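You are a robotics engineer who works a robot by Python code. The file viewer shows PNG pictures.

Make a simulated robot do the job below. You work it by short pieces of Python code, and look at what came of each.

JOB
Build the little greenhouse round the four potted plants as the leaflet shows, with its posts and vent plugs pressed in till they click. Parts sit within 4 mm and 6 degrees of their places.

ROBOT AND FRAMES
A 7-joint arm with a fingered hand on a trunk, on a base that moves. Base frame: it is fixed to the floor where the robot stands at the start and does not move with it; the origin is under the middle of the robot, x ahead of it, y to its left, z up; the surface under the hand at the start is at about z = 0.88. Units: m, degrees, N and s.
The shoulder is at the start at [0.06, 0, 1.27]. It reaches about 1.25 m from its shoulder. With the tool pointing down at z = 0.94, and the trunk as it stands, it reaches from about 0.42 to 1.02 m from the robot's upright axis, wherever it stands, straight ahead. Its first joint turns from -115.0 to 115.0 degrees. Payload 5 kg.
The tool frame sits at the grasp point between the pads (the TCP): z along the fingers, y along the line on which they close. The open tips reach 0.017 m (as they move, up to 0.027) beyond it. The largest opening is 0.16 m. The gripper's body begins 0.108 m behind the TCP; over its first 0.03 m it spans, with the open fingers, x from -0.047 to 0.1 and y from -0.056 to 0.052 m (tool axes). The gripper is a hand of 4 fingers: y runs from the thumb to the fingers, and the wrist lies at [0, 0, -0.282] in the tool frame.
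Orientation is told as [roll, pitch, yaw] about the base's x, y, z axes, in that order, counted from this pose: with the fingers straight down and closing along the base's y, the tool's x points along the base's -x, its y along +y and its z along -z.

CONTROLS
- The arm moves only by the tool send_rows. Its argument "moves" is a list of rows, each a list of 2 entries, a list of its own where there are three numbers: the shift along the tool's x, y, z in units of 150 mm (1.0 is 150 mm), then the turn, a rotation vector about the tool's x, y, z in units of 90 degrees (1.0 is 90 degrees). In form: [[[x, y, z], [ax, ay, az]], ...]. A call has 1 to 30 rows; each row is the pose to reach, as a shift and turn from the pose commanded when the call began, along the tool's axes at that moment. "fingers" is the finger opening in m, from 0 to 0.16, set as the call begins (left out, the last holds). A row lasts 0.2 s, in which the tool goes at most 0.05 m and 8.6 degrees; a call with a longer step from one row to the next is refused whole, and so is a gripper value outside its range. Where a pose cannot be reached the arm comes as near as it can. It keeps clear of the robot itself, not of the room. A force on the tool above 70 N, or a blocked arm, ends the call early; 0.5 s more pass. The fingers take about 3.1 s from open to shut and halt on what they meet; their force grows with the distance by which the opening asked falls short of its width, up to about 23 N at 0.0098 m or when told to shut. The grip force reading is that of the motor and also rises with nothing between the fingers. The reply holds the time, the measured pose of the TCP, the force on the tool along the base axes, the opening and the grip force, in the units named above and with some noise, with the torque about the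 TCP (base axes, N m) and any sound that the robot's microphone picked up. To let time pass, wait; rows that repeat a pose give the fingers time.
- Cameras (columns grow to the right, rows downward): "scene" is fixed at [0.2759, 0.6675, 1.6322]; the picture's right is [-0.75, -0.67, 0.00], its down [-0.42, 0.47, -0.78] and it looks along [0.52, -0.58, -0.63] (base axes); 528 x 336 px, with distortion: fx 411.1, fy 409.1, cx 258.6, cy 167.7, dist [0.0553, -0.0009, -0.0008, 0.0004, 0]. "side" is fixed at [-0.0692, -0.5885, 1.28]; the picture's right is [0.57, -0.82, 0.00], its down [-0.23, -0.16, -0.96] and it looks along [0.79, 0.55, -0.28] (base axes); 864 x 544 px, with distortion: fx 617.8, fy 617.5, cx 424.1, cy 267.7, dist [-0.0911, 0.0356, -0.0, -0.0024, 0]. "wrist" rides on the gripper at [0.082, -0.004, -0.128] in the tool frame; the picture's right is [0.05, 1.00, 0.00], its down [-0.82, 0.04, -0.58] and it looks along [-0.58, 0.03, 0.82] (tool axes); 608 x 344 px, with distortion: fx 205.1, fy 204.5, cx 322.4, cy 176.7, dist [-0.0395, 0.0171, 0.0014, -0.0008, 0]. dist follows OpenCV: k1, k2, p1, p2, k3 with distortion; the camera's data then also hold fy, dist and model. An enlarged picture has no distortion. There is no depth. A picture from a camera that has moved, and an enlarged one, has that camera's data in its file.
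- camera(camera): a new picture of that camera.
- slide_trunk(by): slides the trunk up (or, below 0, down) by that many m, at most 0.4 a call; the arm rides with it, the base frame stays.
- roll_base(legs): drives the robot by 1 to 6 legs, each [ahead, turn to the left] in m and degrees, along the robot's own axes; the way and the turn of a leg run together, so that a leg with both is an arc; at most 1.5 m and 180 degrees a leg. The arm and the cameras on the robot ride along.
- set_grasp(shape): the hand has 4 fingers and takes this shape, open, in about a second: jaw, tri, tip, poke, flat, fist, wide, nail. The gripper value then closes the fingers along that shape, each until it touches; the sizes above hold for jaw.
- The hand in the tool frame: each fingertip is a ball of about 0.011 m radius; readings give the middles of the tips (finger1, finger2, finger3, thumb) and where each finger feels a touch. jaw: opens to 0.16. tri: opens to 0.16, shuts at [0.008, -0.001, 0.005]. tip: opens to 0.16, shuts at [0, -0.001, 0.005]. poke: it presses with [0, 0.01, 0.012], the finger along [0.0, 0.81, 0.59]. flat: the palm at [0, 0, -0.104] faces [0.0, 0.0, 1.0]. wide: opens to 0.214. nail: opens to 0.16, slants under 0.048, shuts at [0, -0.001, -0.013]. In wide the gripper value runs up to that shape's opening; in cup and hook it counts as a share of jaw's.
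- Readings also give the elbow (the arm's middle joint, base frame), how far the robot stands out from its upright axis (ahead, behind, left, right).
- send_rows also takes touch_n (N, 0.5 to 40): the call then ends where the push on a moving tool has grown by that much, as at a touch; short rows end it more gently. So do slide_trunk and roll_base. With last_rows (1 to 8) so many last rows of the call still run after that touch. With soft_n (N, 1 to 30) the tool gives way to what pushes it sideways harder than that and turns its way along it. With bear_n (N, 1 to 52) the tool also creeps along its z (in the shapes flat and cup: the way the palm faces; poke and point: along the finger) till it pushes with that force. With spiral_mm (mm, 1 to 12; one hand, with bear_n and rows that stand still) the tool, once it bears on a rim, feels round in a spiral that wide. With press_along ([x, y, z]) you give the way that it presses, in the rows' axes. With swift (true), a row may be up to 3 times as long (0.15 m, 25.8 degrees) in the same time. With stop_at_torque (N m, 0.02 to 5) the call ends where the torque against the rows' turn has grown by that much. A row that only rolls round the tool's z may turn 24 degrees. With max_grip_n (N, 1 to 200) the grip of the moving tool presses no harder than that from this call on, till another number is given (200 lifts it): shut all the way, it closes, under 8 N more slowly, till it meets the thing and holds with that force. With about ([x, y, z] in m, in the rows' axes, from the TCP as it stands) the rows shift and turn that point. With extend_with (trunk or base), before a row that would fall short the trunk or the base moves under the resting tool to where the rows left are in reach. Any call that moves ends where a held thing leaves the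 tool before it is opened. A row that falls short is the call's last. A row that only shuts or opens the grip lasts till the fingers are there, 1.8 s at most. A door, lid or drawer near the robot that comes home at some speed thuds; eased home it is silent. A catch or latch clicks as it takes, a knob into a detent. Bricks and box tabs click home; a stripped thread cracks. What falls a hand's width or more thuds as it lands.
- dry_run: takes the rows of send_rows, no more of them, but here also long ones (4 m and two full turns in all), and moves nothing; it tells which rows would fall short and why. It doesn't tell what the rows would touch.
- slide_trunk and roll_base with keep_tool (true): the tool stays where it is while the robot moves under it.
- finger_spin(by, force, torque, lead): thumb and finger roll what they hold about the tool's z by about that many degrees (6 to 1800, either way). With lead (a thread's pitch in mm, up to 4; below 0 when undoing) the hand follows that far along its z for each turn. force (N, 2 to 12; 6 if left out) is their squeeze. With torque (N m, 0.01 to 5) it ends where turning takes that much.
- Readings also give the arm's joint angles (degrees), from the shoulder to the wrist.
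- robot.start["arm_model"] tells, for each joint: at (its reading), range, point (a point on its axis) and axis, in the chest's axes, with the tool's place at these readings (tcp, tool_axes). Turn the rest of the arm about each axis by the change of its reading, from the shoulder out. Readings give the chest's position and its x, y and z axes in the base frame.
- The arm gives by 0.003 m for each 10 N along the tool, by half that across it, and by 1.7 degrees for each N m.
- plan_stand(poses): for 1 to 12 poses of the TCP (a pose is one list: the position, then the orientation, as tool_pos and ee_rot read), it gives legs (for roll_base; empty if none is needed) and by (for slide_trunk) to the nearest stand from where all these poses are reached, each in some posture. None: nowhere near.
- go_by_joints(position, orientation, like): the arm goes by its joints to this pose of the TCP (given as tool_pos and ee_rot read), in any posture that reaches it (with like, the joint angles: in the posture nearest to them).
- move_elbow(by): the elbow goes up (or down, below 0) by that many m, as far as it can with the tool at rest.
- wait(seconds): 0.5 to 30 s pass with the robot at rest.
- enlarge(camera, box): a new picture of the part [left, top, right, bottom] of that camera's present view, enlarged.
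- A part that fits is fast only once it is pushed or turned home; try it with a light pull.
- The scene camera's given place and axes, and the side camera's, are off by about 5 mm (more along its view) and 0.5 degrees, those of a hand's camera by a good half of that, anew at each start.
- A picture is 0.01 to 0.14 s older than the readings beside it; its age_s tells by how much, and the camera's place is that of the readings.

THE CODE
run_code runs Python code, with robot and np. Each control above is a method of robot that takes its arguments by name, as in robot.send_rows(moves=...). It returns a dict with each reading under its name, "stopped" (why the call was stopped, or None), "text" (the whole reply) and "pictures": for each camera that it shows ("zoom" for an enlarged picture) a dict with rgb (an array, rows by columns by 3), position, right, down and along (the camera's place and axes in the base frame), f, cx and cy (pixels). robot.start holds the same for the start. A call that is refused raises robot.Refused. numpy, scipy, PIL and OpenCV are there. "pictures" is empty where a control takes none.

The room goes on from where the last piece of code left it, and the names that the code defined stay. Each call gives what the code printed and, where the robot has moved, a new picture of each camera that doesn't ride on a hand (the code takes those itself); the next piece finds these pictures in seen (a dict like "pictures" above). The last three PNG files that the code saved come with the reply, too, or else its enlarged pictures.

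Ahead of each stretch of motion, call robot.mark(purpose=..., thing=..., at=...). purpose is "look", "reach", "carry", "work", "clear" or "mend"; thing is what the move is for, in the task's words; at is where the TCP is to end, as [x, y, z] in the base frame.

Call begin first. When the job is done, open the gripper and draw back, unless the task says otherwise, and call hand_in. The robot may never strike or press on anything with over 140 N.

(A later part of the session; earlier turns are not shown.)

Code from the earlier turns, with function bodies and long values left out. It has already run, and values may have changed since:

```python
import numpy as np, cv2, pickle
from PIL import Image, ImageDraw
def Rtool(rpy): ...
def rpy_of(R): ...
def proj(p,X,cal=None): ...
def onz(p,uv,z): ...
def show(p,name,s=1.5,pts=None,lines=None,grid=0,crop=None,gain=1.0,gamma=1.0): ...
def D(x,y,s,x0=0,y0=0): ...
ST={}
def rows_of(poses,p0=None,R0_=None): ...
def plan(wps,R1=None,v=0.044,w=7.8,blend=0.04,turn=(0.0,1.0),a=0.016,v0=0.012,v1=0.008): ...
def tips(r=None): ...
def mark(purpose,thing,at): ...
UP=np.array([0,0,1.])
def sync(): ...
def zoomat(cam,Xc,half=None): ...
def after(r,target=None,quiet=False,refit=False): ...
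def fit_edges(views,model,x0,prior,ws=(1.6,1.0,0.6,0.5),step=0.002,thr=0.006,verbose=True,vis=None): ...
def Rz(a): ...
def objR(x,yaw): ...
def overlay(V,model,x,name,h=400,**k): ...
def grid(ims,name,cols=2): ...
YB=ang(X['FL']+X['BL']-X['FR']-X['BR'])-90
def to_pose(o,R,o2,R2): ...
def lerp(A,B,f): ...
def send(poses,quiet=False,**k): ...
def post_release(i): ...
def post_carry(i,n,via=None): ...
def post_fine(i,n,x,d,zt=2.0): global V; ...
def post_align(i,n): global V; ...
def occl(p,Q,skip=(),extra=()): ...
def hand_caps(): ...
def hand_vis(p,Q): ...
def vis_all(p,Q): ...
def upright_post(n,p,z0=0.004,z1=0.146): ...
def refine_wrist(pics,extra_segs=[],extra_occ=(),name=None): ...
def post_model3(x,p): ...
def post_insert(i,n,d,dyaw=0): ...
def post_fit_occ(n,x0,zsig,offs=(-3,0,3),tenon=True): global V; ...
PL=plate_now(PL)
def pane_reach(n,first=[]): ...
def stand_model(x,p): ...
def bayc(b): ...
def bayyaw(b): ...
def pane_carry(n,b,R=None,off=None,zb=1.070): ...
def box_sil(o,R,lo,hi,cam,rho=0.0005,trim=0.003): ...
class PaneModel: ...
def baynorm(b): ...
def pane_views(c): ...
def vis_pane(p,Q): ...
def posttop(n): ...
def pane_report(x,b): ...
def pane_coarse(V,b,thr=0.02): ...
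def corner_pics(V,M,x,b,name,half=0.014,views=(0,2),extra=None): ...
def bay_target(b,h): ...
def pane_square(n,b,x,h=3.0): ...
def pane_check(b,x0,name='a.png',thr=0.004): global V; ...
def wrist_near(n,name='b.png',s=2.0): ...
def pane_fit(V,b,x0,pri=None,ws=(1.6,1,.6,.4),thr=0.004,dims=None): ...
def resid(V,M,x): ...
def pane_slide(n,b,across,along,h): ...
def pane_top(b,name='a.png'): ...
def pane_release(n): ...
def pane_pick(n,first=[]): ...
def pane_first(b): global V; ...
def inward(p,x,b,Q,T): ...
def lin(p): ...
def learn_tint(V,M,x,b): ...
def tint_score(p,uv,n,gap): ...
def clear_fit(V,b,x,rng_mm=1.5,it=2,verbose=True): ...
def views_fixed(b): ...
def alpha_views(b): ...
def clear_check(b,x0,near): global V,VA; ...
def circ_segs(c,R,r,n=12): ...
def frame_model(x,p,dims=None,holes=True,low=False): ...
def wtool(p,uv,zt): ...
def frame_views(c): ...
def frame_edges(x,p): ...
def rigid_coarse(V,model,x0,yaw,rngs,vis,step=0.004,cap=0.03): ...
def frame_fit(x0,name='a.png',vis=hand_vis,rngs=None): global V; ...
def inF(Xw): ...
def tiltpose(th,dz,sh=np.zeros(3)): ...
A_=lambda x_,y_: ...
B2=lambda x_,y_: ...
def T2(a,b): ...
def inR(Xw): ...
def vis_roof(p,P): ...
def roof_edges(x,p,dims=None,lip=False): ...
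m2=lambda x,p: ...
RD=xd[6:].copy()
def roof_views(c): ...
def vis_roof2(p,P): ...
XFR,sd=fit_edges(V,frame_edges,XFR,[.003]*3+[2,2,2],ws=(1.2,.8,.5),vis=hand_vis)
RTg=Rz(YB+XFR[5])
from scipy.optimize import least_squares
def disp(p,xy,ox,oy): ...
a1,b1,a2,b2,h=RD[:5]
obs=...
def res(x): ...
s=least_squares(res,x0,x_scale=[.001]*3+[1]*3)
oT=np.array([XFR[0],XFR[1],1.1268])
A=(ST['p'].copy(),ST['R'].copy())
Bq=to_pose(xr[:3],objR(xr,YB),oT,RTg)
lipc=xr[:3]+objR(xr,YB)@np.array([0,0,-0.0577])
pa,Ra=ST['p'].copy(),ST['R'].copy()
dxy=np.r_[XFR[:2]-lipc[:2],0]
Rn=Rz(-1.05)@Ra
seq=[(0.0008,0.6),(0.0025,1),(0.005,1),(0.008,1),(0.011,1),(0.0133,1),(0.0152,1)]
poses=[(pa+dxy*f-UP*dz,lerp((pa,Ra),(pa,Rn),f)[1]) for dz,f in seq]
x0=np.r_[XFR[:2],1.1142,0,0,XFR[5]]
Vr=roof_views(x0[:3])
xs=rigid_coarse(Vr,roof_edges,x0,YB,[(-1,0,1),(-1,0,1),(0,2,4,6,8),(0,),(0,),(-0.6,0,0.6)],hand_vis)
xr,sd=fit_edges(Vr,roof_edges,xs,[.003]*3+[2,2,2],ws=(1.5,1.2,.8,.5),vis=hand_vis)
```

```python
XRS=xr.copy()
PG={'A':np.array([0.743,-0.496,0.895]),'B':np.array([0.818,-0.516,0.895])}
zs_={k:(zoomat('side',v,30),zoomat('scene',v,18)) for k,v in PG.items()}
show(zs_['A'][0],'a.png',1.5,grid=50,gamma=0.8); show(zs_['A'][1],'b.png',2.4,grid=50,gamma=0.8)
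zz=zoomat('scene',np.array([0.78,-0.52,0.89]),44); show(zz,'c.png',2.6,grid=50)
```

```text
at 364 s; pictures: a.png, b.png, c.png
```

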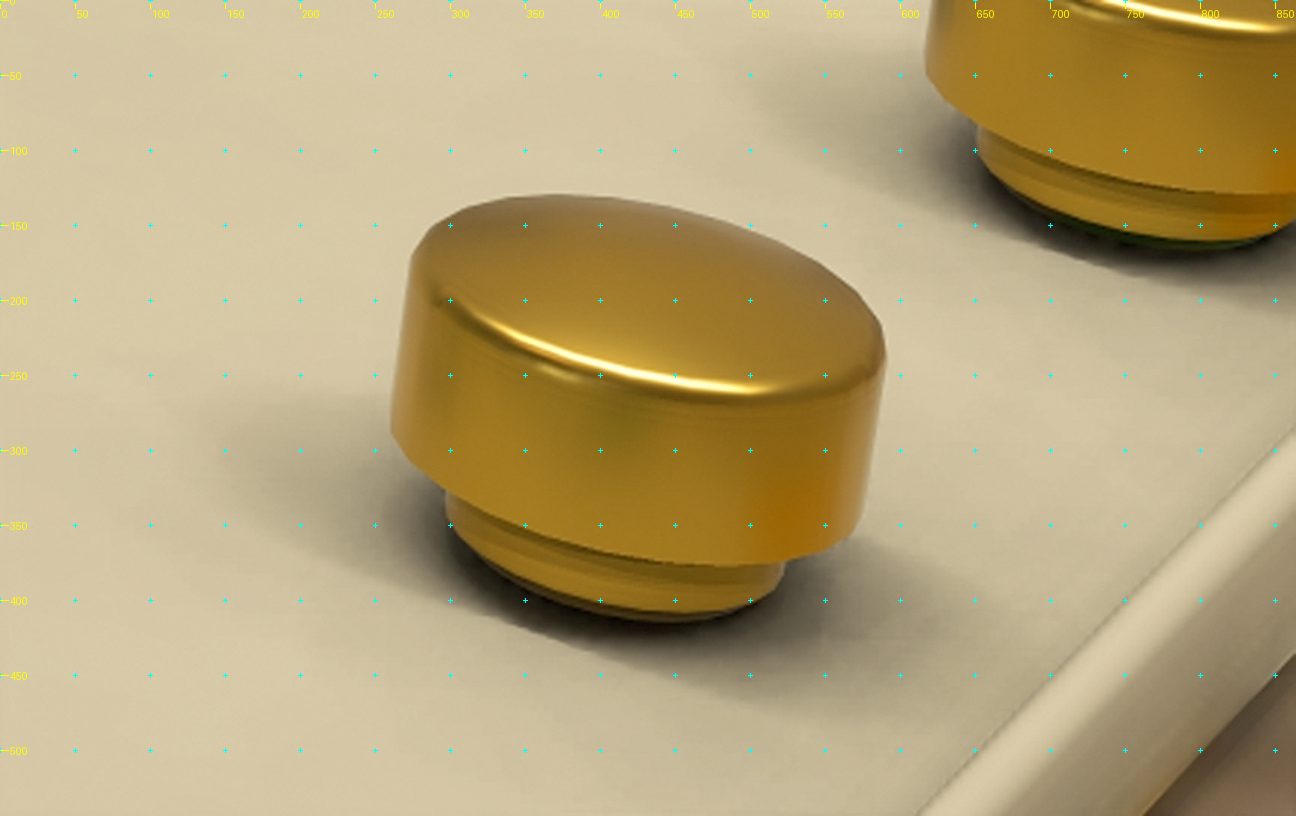

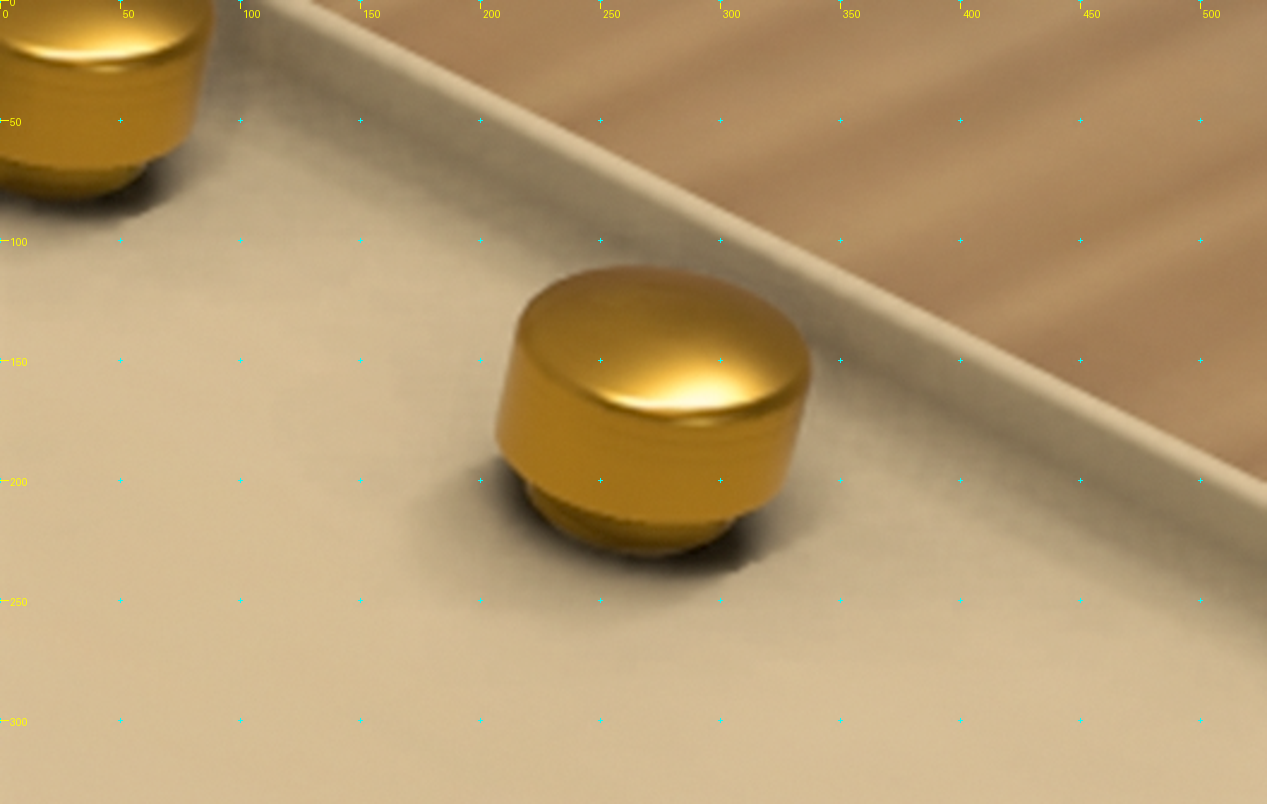

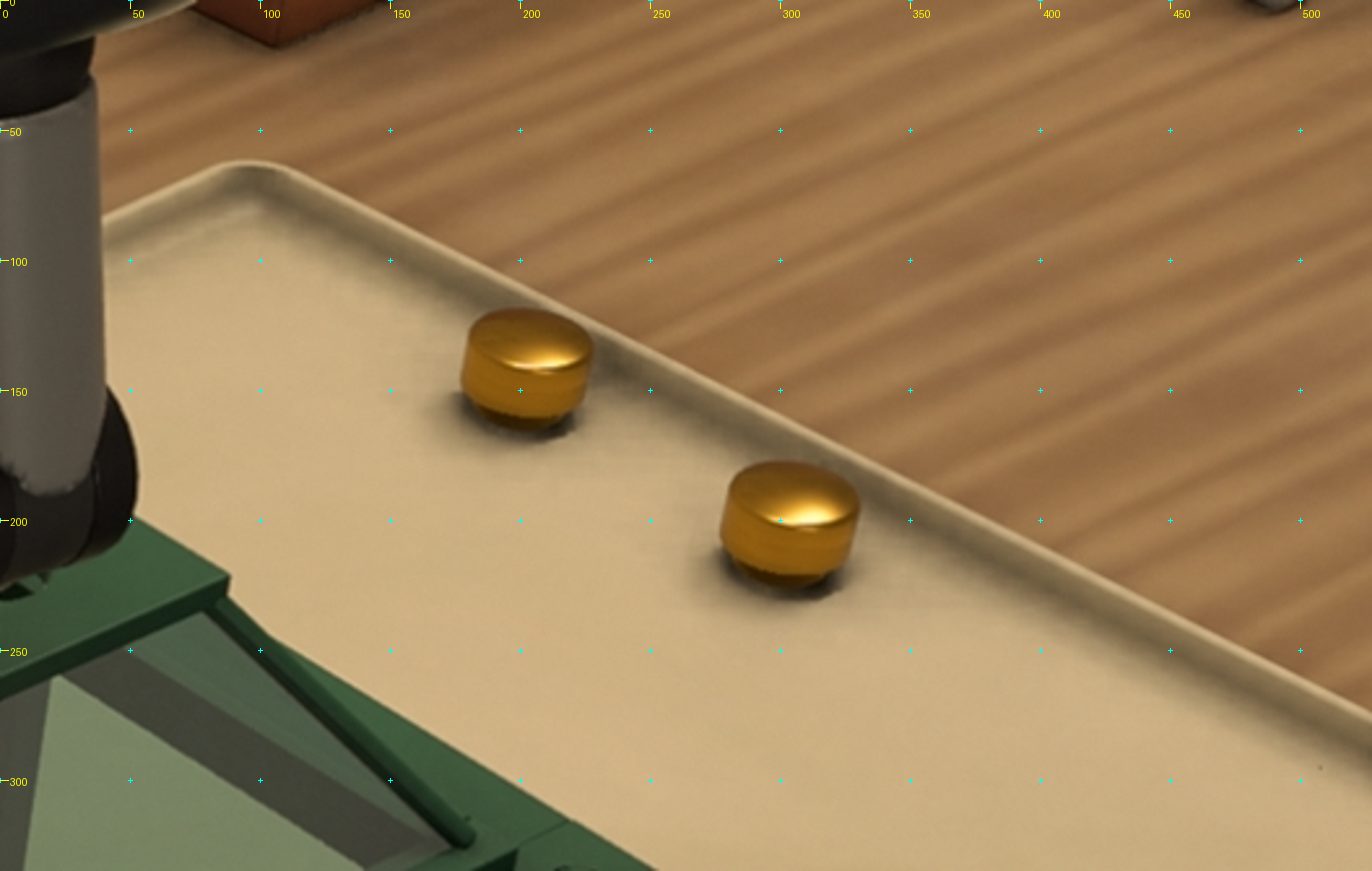

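```python
PGD=np.array([0.014,0.0125,0.010,0.006,0.0137,0.0137])  # cap r, side height, stem r, stem silhouette depth, top z, (unused)
def arc(o,R,r,a0,a1,n=8):
    A=np.radians(np.linspace(a0,a1,n+1)); P=[o+R@np.array([r*np.cos(a),r*np.sin(a),0]) for a in A]
    return list(zip(P[:-1],P[1:]))
def plug_edges(x,p,dims=None,top=True,stem=True):
    rc,hc,rs,ls,ht=(PGD if dims is None else dims)[:5]
    R=objR(np.r_[x[:5],0],0); o=x[:3]; ez=R[:,2]
    cam=R.T@(np.array(p['position'])-o); a=np.degrees(np.arctan2(cam[1],cam[0]))
    S=arc(o,R,rc,a-80,a+80,10)
    for s in (-1,1):
        e=R@np.array([np.cos(np.radians(a+s*89)),np.sin(np.radians(a+s*89)),0])*rc
        S.append((o+e+ez*0.001,o+e+ez*(hc-0.001)))
    if top: S+=arc(o+ez*ht,R,rc-0.0007,a+115,a+245,8)
    if stem: S+=arc(o-ez*ls,R,rs,a-70,a+70,8)
    return S
XP={}
for k in 'AB':
    Vp=list(zs_[k])
    m3=lambda x,p: plug_edges(np.r_[x[:3],0,0],p,np.r_[x[3:8]])
    x0=np.r_[PG[k][:2],0.8925]
    def score(x):
        return x
    xs=rigid_coarse(Vp,lambda x,p: plug_edges(x,p),np.r_[x0,0,0,0],0,[(-3,-2,-1,0,1,2,3),(-2,-1,0,1,2),(-1,0,1),(0,),(0,),(0,)],lambda p,Q:np.ones(len(Q),bool),step=0.001)
    xd,sd=fit_edges(Vp,m3,np.r_[xs[:3],PGD[:5]],[.003]*3+[.001,.00001,.001,.002,.002],ws=(1.5,1.0,.6,.4),step=0.0007)
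    print(k,(xd*1000).round(2)); XP[k]=xd
    if k=='A': grid(overlay(Vp,m3,xd,'',h=480,gamma=0.8),'a.png')
    else: grid(overlay(Vp,m3,xd,'',h=480,gamma=0.8),'b.png')
# rim beside the plugs
Rt=Rz(-9.9)
for k in 'AB':
    print(k,'rim outer top (scene)',[(Rt.T@(onz(zz,D(a_,b_,2.6),0.8966).reshape(3)-XP[k][:3])*1000).round(1) for a_,b_ in ((400,218),(900,477),(1370,713))])
```

```text
fit: n [152, 142] med|r| mm 0.164 inl 0.98
A [ 742.07 -495.48  891.31   13.85   12.5    10.37    5.07   12.26]
    fit: n [138, 140] med|r| mm 0.118 inl 0.88
B [ 817.67 -515.23  891.11   13.69   12.5     8.37    8.74   12.62]
A rim outer top (scene) [array([139.2, -35.1,   5.3]), array([ -4. , -32.8,   5.3]), array([-122.2,  -33.2,    5.3])]
B rim outer top (scene) [array([ 61.4, -28.6,   5.5]), array([-81.8, -26.3,   5.5]), array([-200.1,  -26.7,    5.5])]
at 364 s; pictures: a.png, b.png
```

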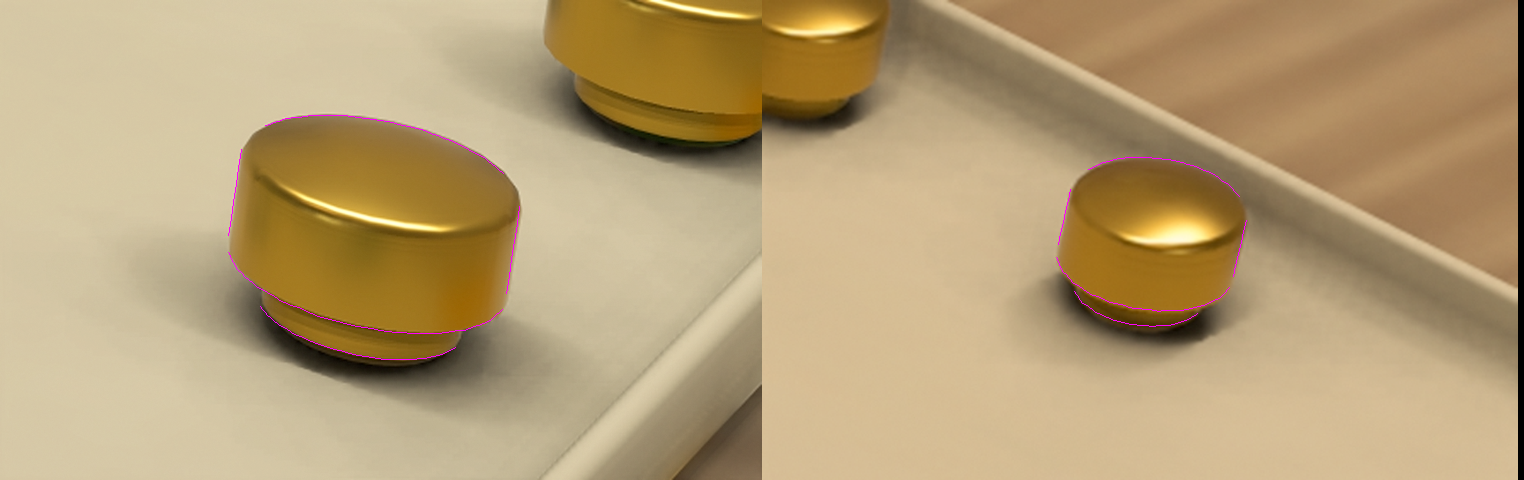

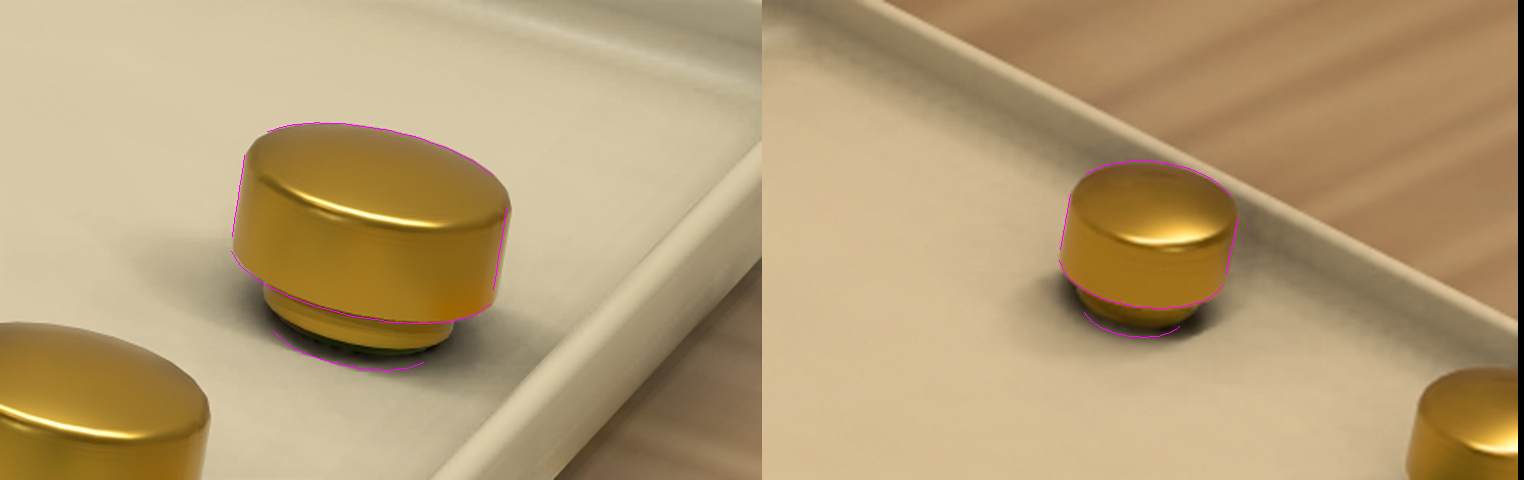

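```python
PGD=np.array([0.0138,0.0123,0.0102,0.0051,0.0124,0])
XPG={k:np.r_[XP[k][:2],0.8912,0,0] for k in 'AB'}
mark('clear','roof',ST['p'])
r=robot.set_grasp(shape='tip'); after(r,(ST['p'],ST['R']))
cP=np.array([0,-0.0015,0.0037]); HG=0.0105
def plug_grasp(k,yaw=-85):
    Rg=Rtool([2.6,0,yaw]); return XPG[k][:3]+UP*(HG+0.0008)-Rg@cP,Rg
pG,RGp=plug_grasp('B')
pa=ST['p'].copy()
w0=pa+UP*0.034+np.array([0.002,-0.008,0]); w1=np.array([0.745,-0.20,1.175]); w2=pG+np.array([-0.01,0.035,0.11]); w3=pG+UP*0.05
pH_=pG+UP*0.0
poses=plan([w0,w1,w2,w3,pH_],RGp,v=0.044,blend=0.05,turn=(0.15,0.8),a=0.012,v0=0.010,v1=0.005)
print(len(poses),[q[0].round(3).tolist() for q in poses])
d=robot.dry_run(moves=rows_of(poses)); print(d['text'][:300])
Vr=roof_views(XRS[:3])
xr,sd=fit_edges(Vr,roof_edges,XRS,[.003]*3+[2,2,2],ws=(1.5,1.2,.8,.5),vis=hand_vis)
print(xr,(xr[:2]-PL[:2])*1000)
grid(overlay(Vr[:2],roof_edges,xr,'',h=480,gamma=0.8),'a.png')
```

```text
365.2 | [0.7012, -0.0012, 1.1377] | [5.2, -0.8, -108.9] | [-0.4, -0.4, 0.9] | [-0.02, 0.02, 0.01] | 0.1598 | 0.1 | stop: None
    fingertips: [[0.0298, 0.1219, -0.0114], [-0.0002, 0.0883, 0.0084], [-0.0299, 0.1227, -0.0121], [-0.0005, -0.085, 0.0072]]
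    cmd [ 0.7015 -0.0014  1.1376] [   5.23   -0.72 -109.13] err [ 0.25  0.07 -0.22 -0.07  0.08  0.24]
19 [[0.703, -0.007, 1.152], [0.708, -0.029, 1.168], [0.716, -0.067, 1.173], [0.725, -0.109, 1.173], [0.734, -0.151, 1.174], [0.743, -0.193, 1.17], [0.752, -0.232, 1.156], [0.761, -0.269, 1.136], [0.769, -0.306, 1.115], [0.778, -0.343, 1.094], [0.786, -0.379, 1.073], [0.794, -0.416, 1.052], [0.803, -0.453, 1.031], [0.81, -0.484, 1.005], [0.815, -0.503, 0.976], [0.818, -0.511, 0.949], [0.819, -0.514, 0.928], [0.819, -0.515, 0.914], [0.819, -0.515, 0.906]]
every row is in reach
fingertips at the last pose, as now bent (base frame): [[0.937, -0.475, 0.924], [0.907, -0.507, 0.902], [0.943, -0.534, 0.924], [0.735, -0.522, 0.895]]
    fit: n [611, 378, 246] med|r| mm 0.068 inl 0.96
[ 0.701  -0.0007  1.1143  0.0514 -0.026   0.1809] [ 0.3482 -0.7448]
at 365 s; pictures: scene, side, a.png
```

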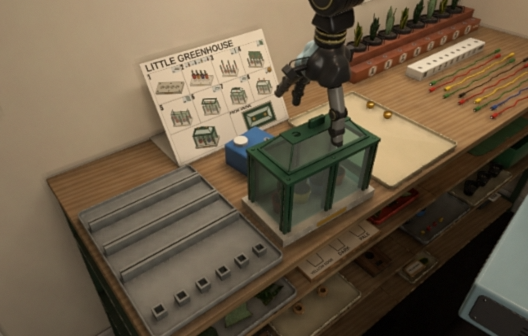

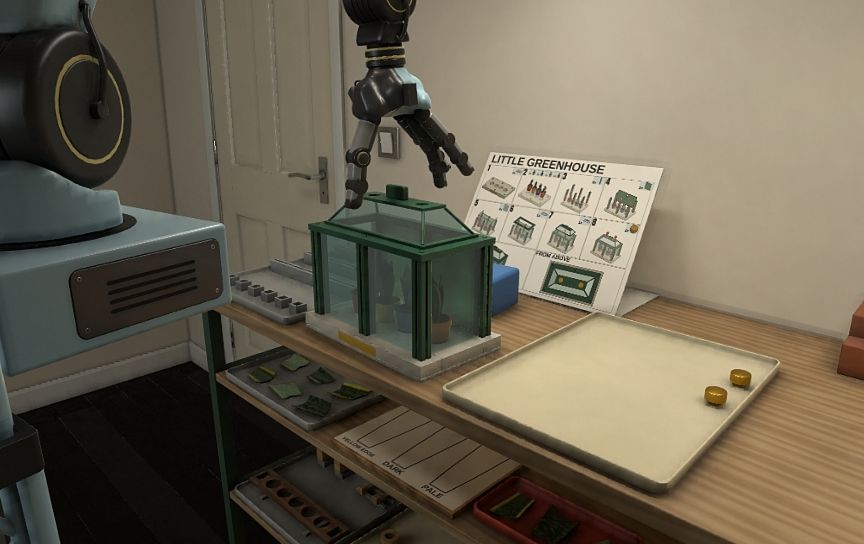

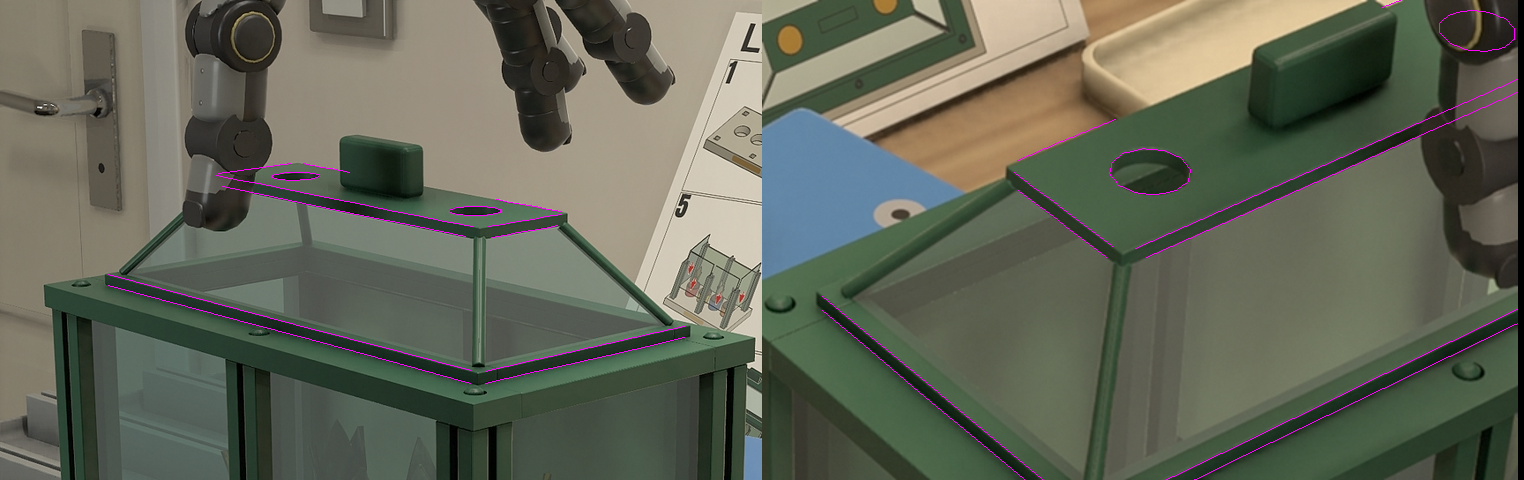

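```python
XRS=xr.copy()
poses=[(pa+UP*0.005,ST['R'])]+poses
mark('reach','vent plug',pG)
r=send(poses,fingers=0.040,max_grip_n=8)
def plug_views(c): return [zoomat('side',c+UP*0.004,36),zoomat('scene',c+UP*0.004,22)]
def tips_plug(x):
    R=objR(np.r_[x[:5],0],0); Ry=Rz(rpy_of(ST['R'])[2]+90)
    T_=tips()
    for i in (1,3): print('    tip',i,(Ry.T@R.T@(T_[i]-x[:3]-np.array([0.0005,0,0.0008]))*1000).round(1))
Vp=plug_views(XPG['B'][:3])
grid(overlay(Vp,plug_edges,XPG['B'],'',h=480,gamma=0.8),'a.png'); tips_plug(XPG['B'])
show(ST['w'],'c.png',2,lines=circ_segs(XPG['B'][:3]+UP*0.0124,np.eye(3),0.0138))
```

```text
369.7 | [0.8192, -0.5142, 0.9069] | [2.7, -0.2, -85.2] | [-0.4, -0.2, 1.9] | [-0.02, 0.05, -0.01] | 0.0417 | 0.1 | stop: None
    fingertips: [[0.0299, 0.1248, -0.0152], [0.0001, 0.031, 0.0053], [-0.03, 0.125, -0.0146], [0.0004, -0.033, 0.0031]]
    touch: [-, -, -, [0.0037, -0.0376, 0.0182]]
    cmd [ 0.819  -0.5151  0.9063] [  2.6   0.  -85. ] err [ 0.35  0.79 -0.4  -0.18 -0.04 -0.18]
    tip 1 [32.3  0.9 11.1]
    tip 3 [-31.7   1.4  10.2]
at 370 s; pictures: scene, side, a.png, c.png
```

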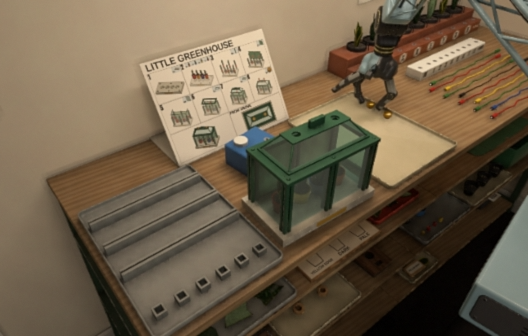

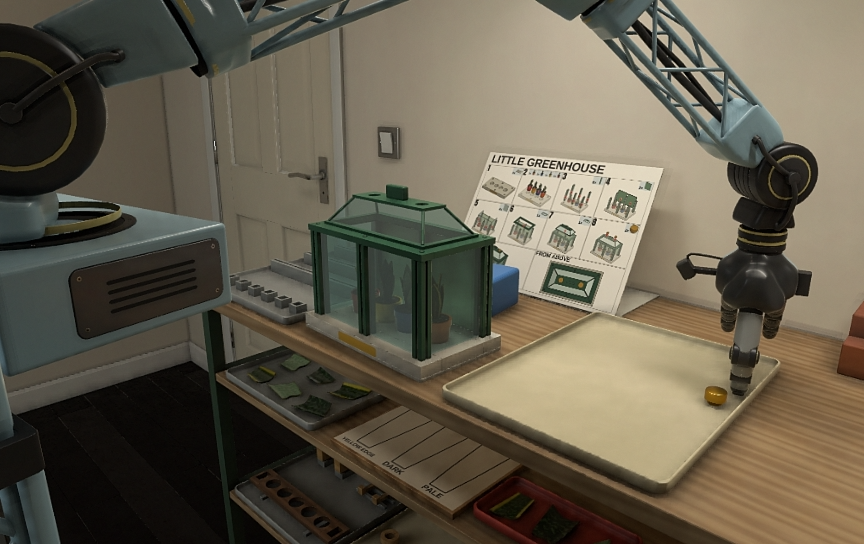

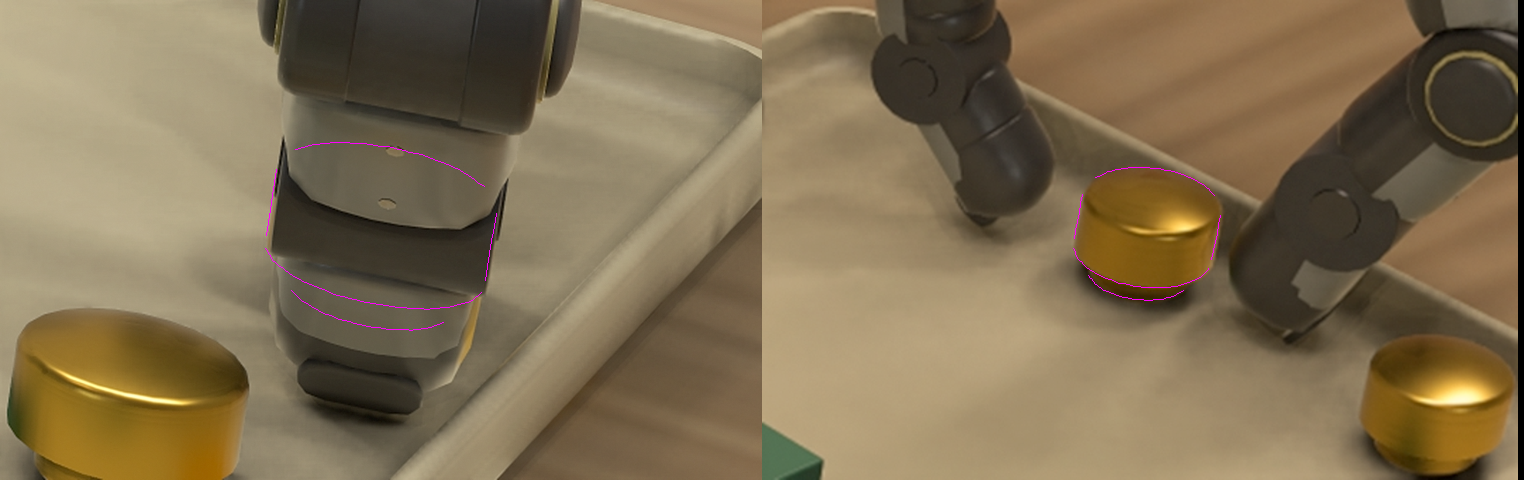

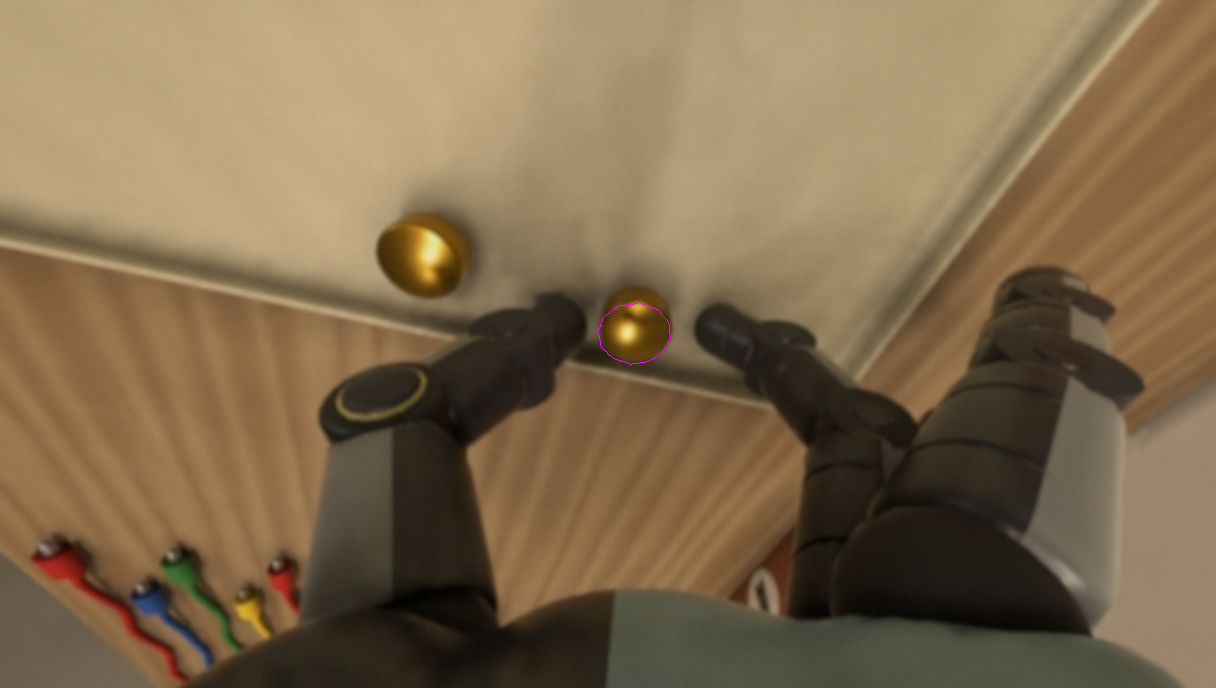

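```python
pa=ST['p'].copy(); Ry=Rz(5)
pg=pa+UP*0.0011-Ry[:,1]*0.0007
mark('reach','vent plug',pg)
r=send([(pg,ST['R'])]*5,fingers=0.010,max_grip_n=9)
Vp=plug_views(XPG['B'][:3])
grid(overlay(Vp,plug_edges,XPG['B'],'',h=480,gamma=0.8),'a.png'); tips_plug(XPG['B'])
show(ST['w'],'c.png',2,lines=circ_segs(XPG['B'][:3]+UP*0.0124,np.eye(3),0.0138))
```

```text
371.2 | [0.8196, -0.5165, 0.9073] | [2.6, -0.3, -85.2] | [0.5, -0.1, 0.1] | [0.03, 0.02, 0.01] | 0.0248 | 8.7 | stop: None
    mean force: [-0.06, 0.06, 0.32]
    fingertips: [[0.03, 0.1094, -0.0028], [-0.0004, 0.0211, 0.0054], [-0.0304, 0.1085, -0.0034], [-0.0003, -0.0248, 0.0045]]
    touch: [-, [-0.0007, 0.0127, 0.0052], -, [0.0001, -0.015, 0.0042]]
    cmd [ 0.8191 -0.5158  0.9074] [  2.6   0.  -85. ] err [ 0.64 -0.23 -0.58 -0.28  0.   -0.18]
    tip 1 [22.6 -1.9 10.9]
    tip 3 [-23.3  -1.6   9.7]
at 371 s; pictures: scene, side, a.png, c.png
```

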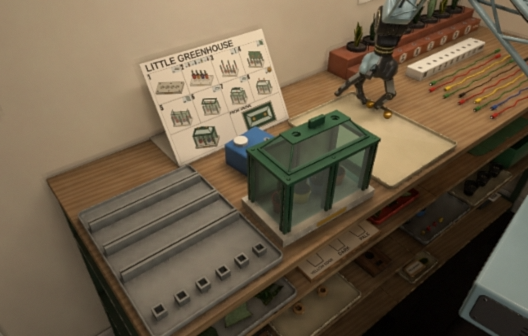

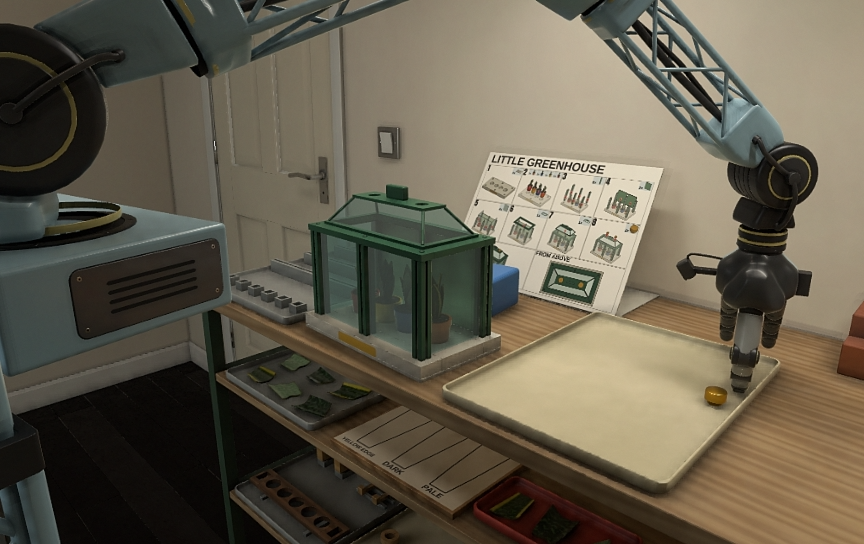

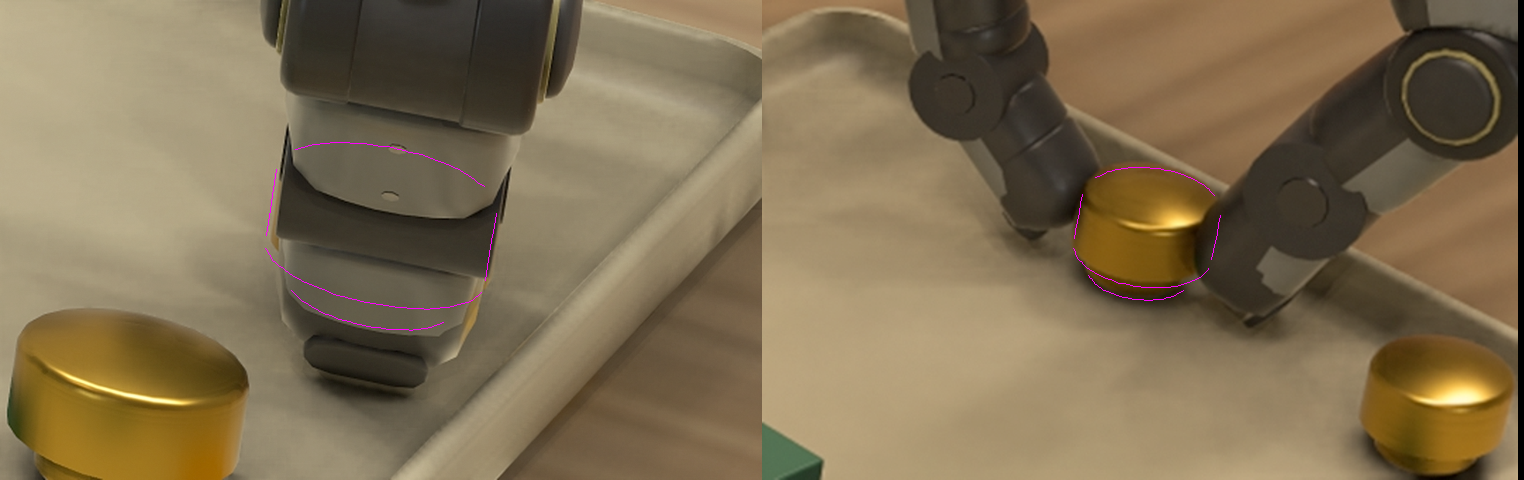

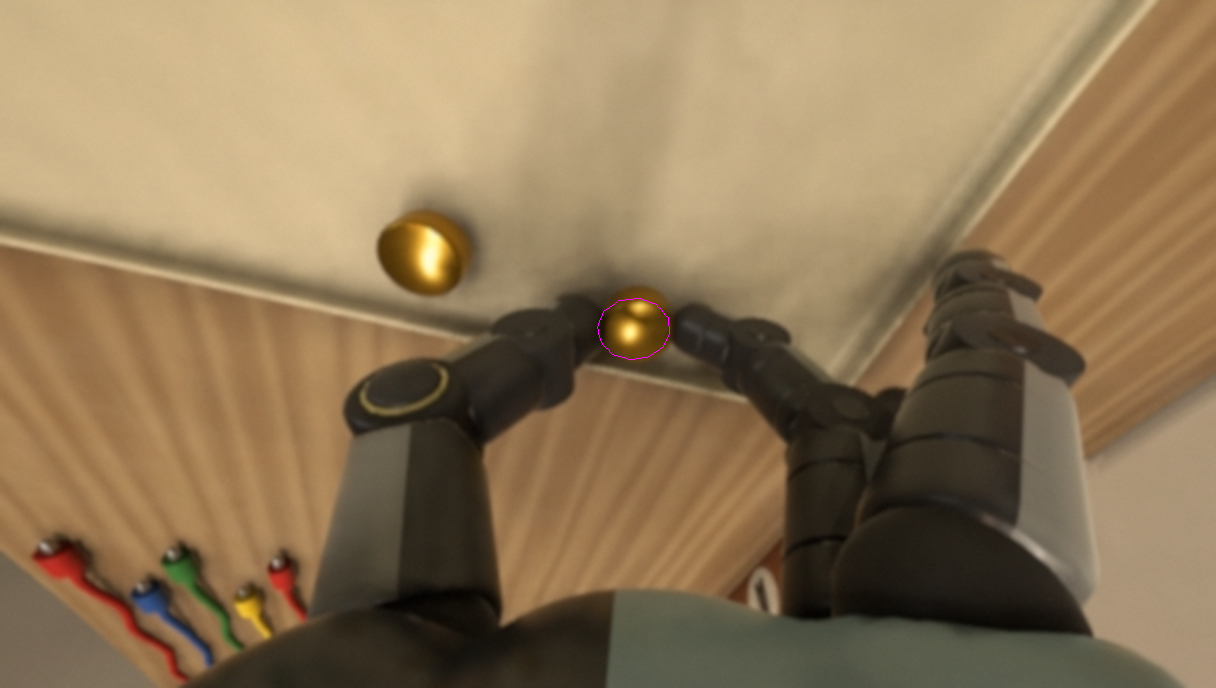

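```python
YRS=YB+XRS[5]; RRS=Rz(YRS)
HOLE={'L':XRS[:3]+RRS[:,1]*0.058,'R':XRS[:3]-RRS[:,1]*0.058}
pa,Ra=ST['p'].copy(),ST['R'].copy()
o1=XPG['B'][:3]+np.array([0,-0.0004,0])
oT=HOLE['L']+UP*0.0125
ph,Rh=to_pose(o1,Rz(5),oT,RRS)
u_=(pa-ph); u_[2]=0; L_=np.linalg.norm(u_); u_/=L_
w1=pa+UP*0.06; w2=ph+u_*0.27; w2[2]=1.178; w3=ph+u_*0.012; w3[2]=1.182
poses=[(pa+UP*0.005,Ra)]+plan([w1,w2,w3,ph],Rh,v=0.044,blend=0.05,turn=(0.1,0.8),a=0.012,v0=0.012,v1=0.005)
for q in poses:
    oc=q[0]+q[1]@(Ra.T@(o1-pa)); print((RRS.T@(oc-XRS[:3])*1000).round(0),end=' ')
d=robot.dry_run(moves=rows_of(poses)); print(d['text'][:100])
Image.new('RGB',(8,8)).save('a.png')
```

```text
[ 225. -478. -218.] [ 225. -477. -205.] [ 223. -471. -176.] [ 213. -450. -144.] [ 200. -417. -119.] [ 186. -384.  -94.] [ 172. -351.  -70.] [ 158. -318.  -46.] [ 144. -285.  -22.] [ 130. -252.    3.] [ 116. -219.   26.] [ 101. -182.   43.] [  84. -143.   48.] [  68. -103.   49.] [ 51. -63.  50.] [ 35. -24.  50.] [21.  8. 51.] [10. 33. 45.] [ 4. 49. 32.] [ 1. 56. 20.] [-0. 58. 12.] every row is in reach
fingertips at the last pose, as now bent (base frame): [[0.827, 0.061, 1.151],
at 371 s; pictures: scene, side, a.png
```

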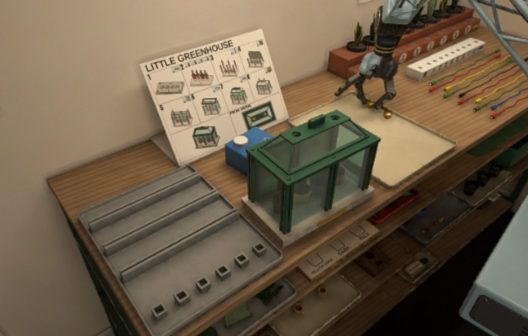

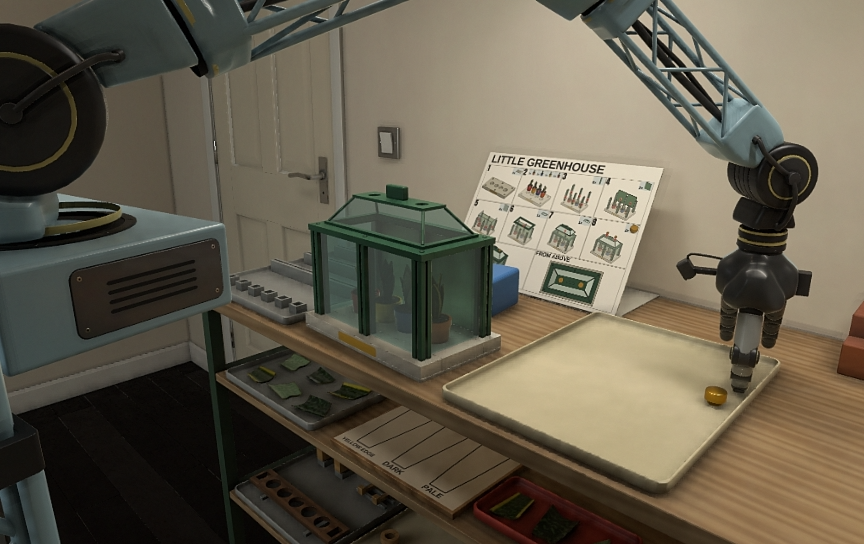

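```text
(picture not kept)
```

```python
mark('carry','vent plug',ph)
r=send(poses)
x0=np.r_[oT,0,0]
def plug_hole(x,p): return plug_edges(x,p)+circ_segs(HC,np.eye(3),0.0105)
HC=HOLE['L']
Vp=[zoomat('side',oT,30),zoomat('scene',oT,30)]
grid(overlay(Vp,plug_hole,x0,'',h=600,gamma=0.8),'a.png')
show(ST['w'],'c.png',4,crop=(240,110,400,220),lines=circ_segs(HC,np.eye(3),0.0105)+circ_segs(oT,np.eye(3),0.0138)+circ_segs(oT+UP*0.0124,np.eye(3),0.0135))
```

```text
376.0 | [0.714, 0.0553, 1.1424] | [2.6, 0.1, -102.6] | [-0.3, -0.1, -0.2] | [-0.02, -0.01, -0.01] | 0.0248 | 8.6 | stop: None
    fingertips: [[0.0295, 0.0954, 0.0043], [-0.0004, 0.0211, 0.0054], [-0.03, 0.0946, 0.0037], [-0.0003, -0.0248, 0.0045]]
    touch: [-, [-0.0006, 0.0126, 0.0054], -, [-0.0002, -0.0146, 0.0035]]
    cmd [0.7148 0.0554 1.143 ] [   2.6     0.   -102.48] err [-0.42  0.2  -0.9   0.12 -0.03 -0.1 ]
at 376 s; pictures: scene, side, a.png, c.png
```

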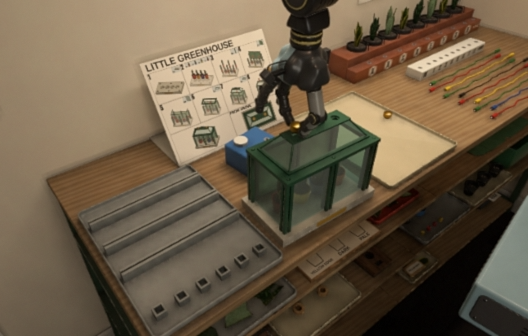

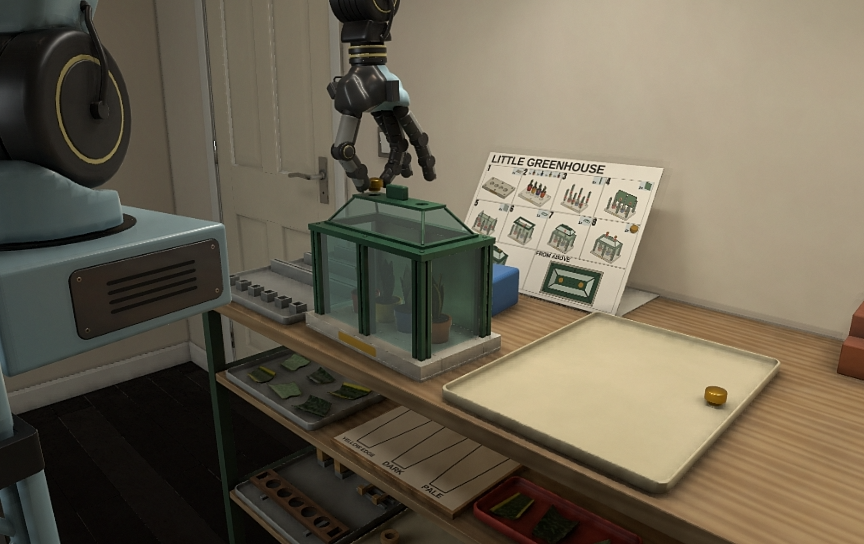

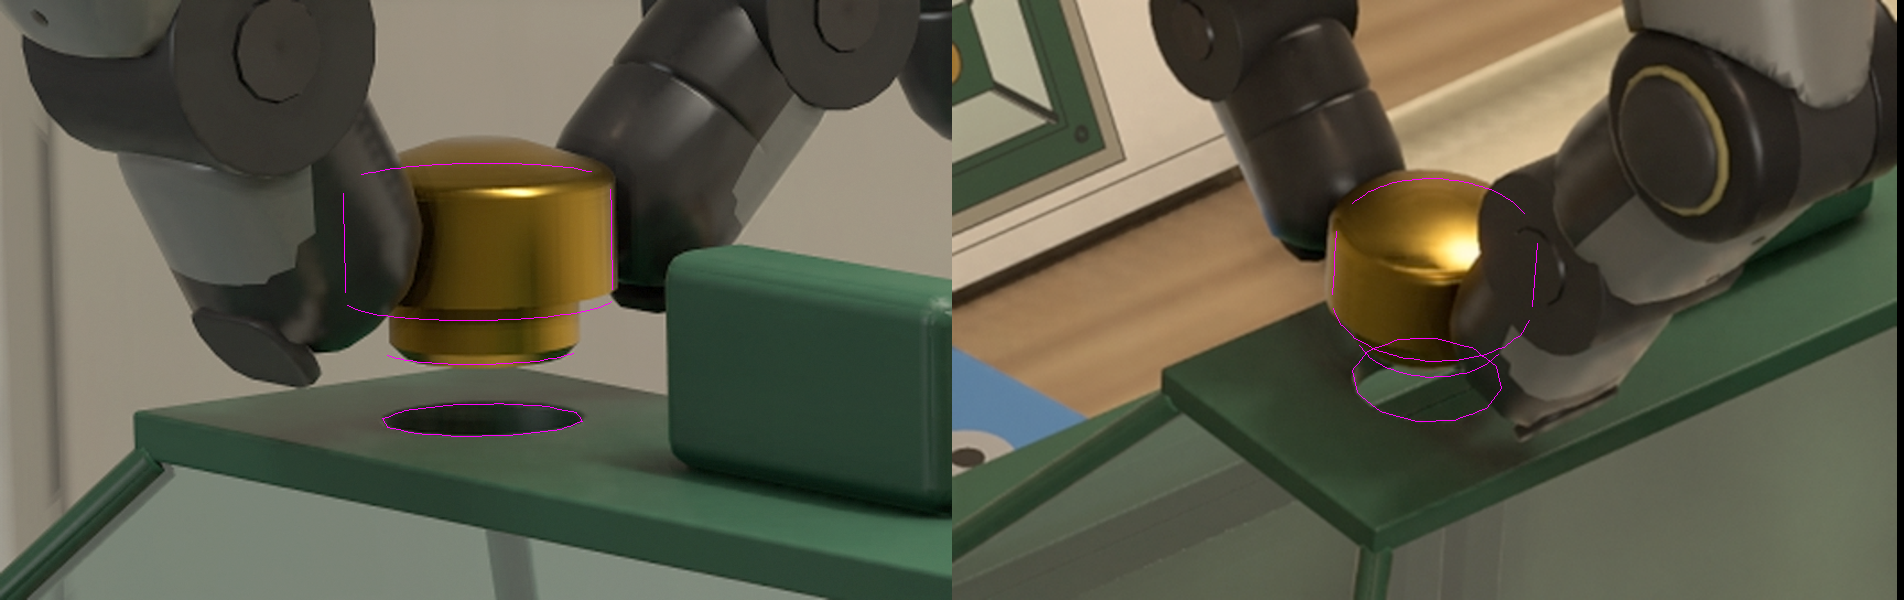

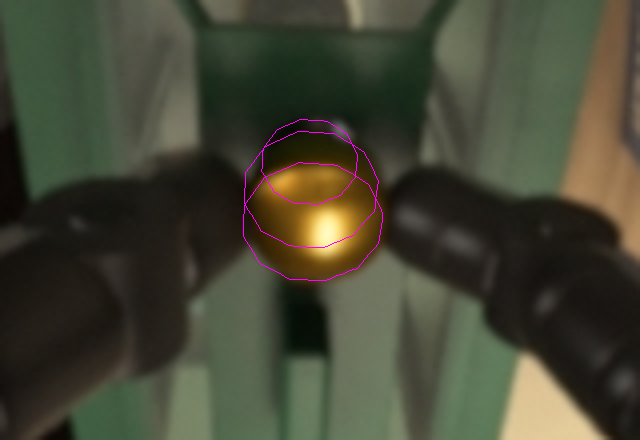

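```python
pa,Ra=ST['p'].copy(),ST['R'].copy()
dxy=np.array([-0.0007,-0.00025,0])
seq=[(0.0015,0.7),(0.004,1),(0.0065,1),(0.0085,1),(0.0105,1)]
poses=[(pa+dxy*f-UP*dz,Ra) for dz,f in seq]
mark('carry','vent plug',poses[-1][0])
r=send(poses,touch_n=5)
x0=np.r_[HC+UP*0.0032,0,0]
Vp=[zoomat('side',oT,30),zoomat('scene',oT,30)]
grid(overlay(Vp,plug_hole,x0,'',h=600,gamma=0.8),'a.png')
```

```text
377.8 | [0.7131, 0.0557, 1.1343] | [2.6, 0.1, -102.6] | [-1.4, -1.3, 1.2] | [-0.02, 0.04, 0.0] | 0.0248 | 9.1 | stop: stopped in row 5: the force on the tool changed by as much as was asked; the commanded pose now lies on the row's line, as far along as the tool got
    fingertips: [[0.0295, 0.0954, 0.0043], [-0.0004, 0.0211, 0.0054], [-0.03, 0.0946, 0.0037], [-0.0003, -0.0248, 0.0045]]
    touch: [-, [0.0006, 0.0139, 0.0055], -, [0.0006, -0.015, 0.0047]]
    stopped in row 5: the force on the tool changed by as much as was asked; the commanded pose now lies on the row's line, as far along as the tool got
    cmd [0.7141 0.0551 1.1334] [   2.62    0.03 -102.47] err [-0.25  0.06  0.66  0.08 -0.02 -0.12]
at 378 s; pictures: scene, side, a.png
```

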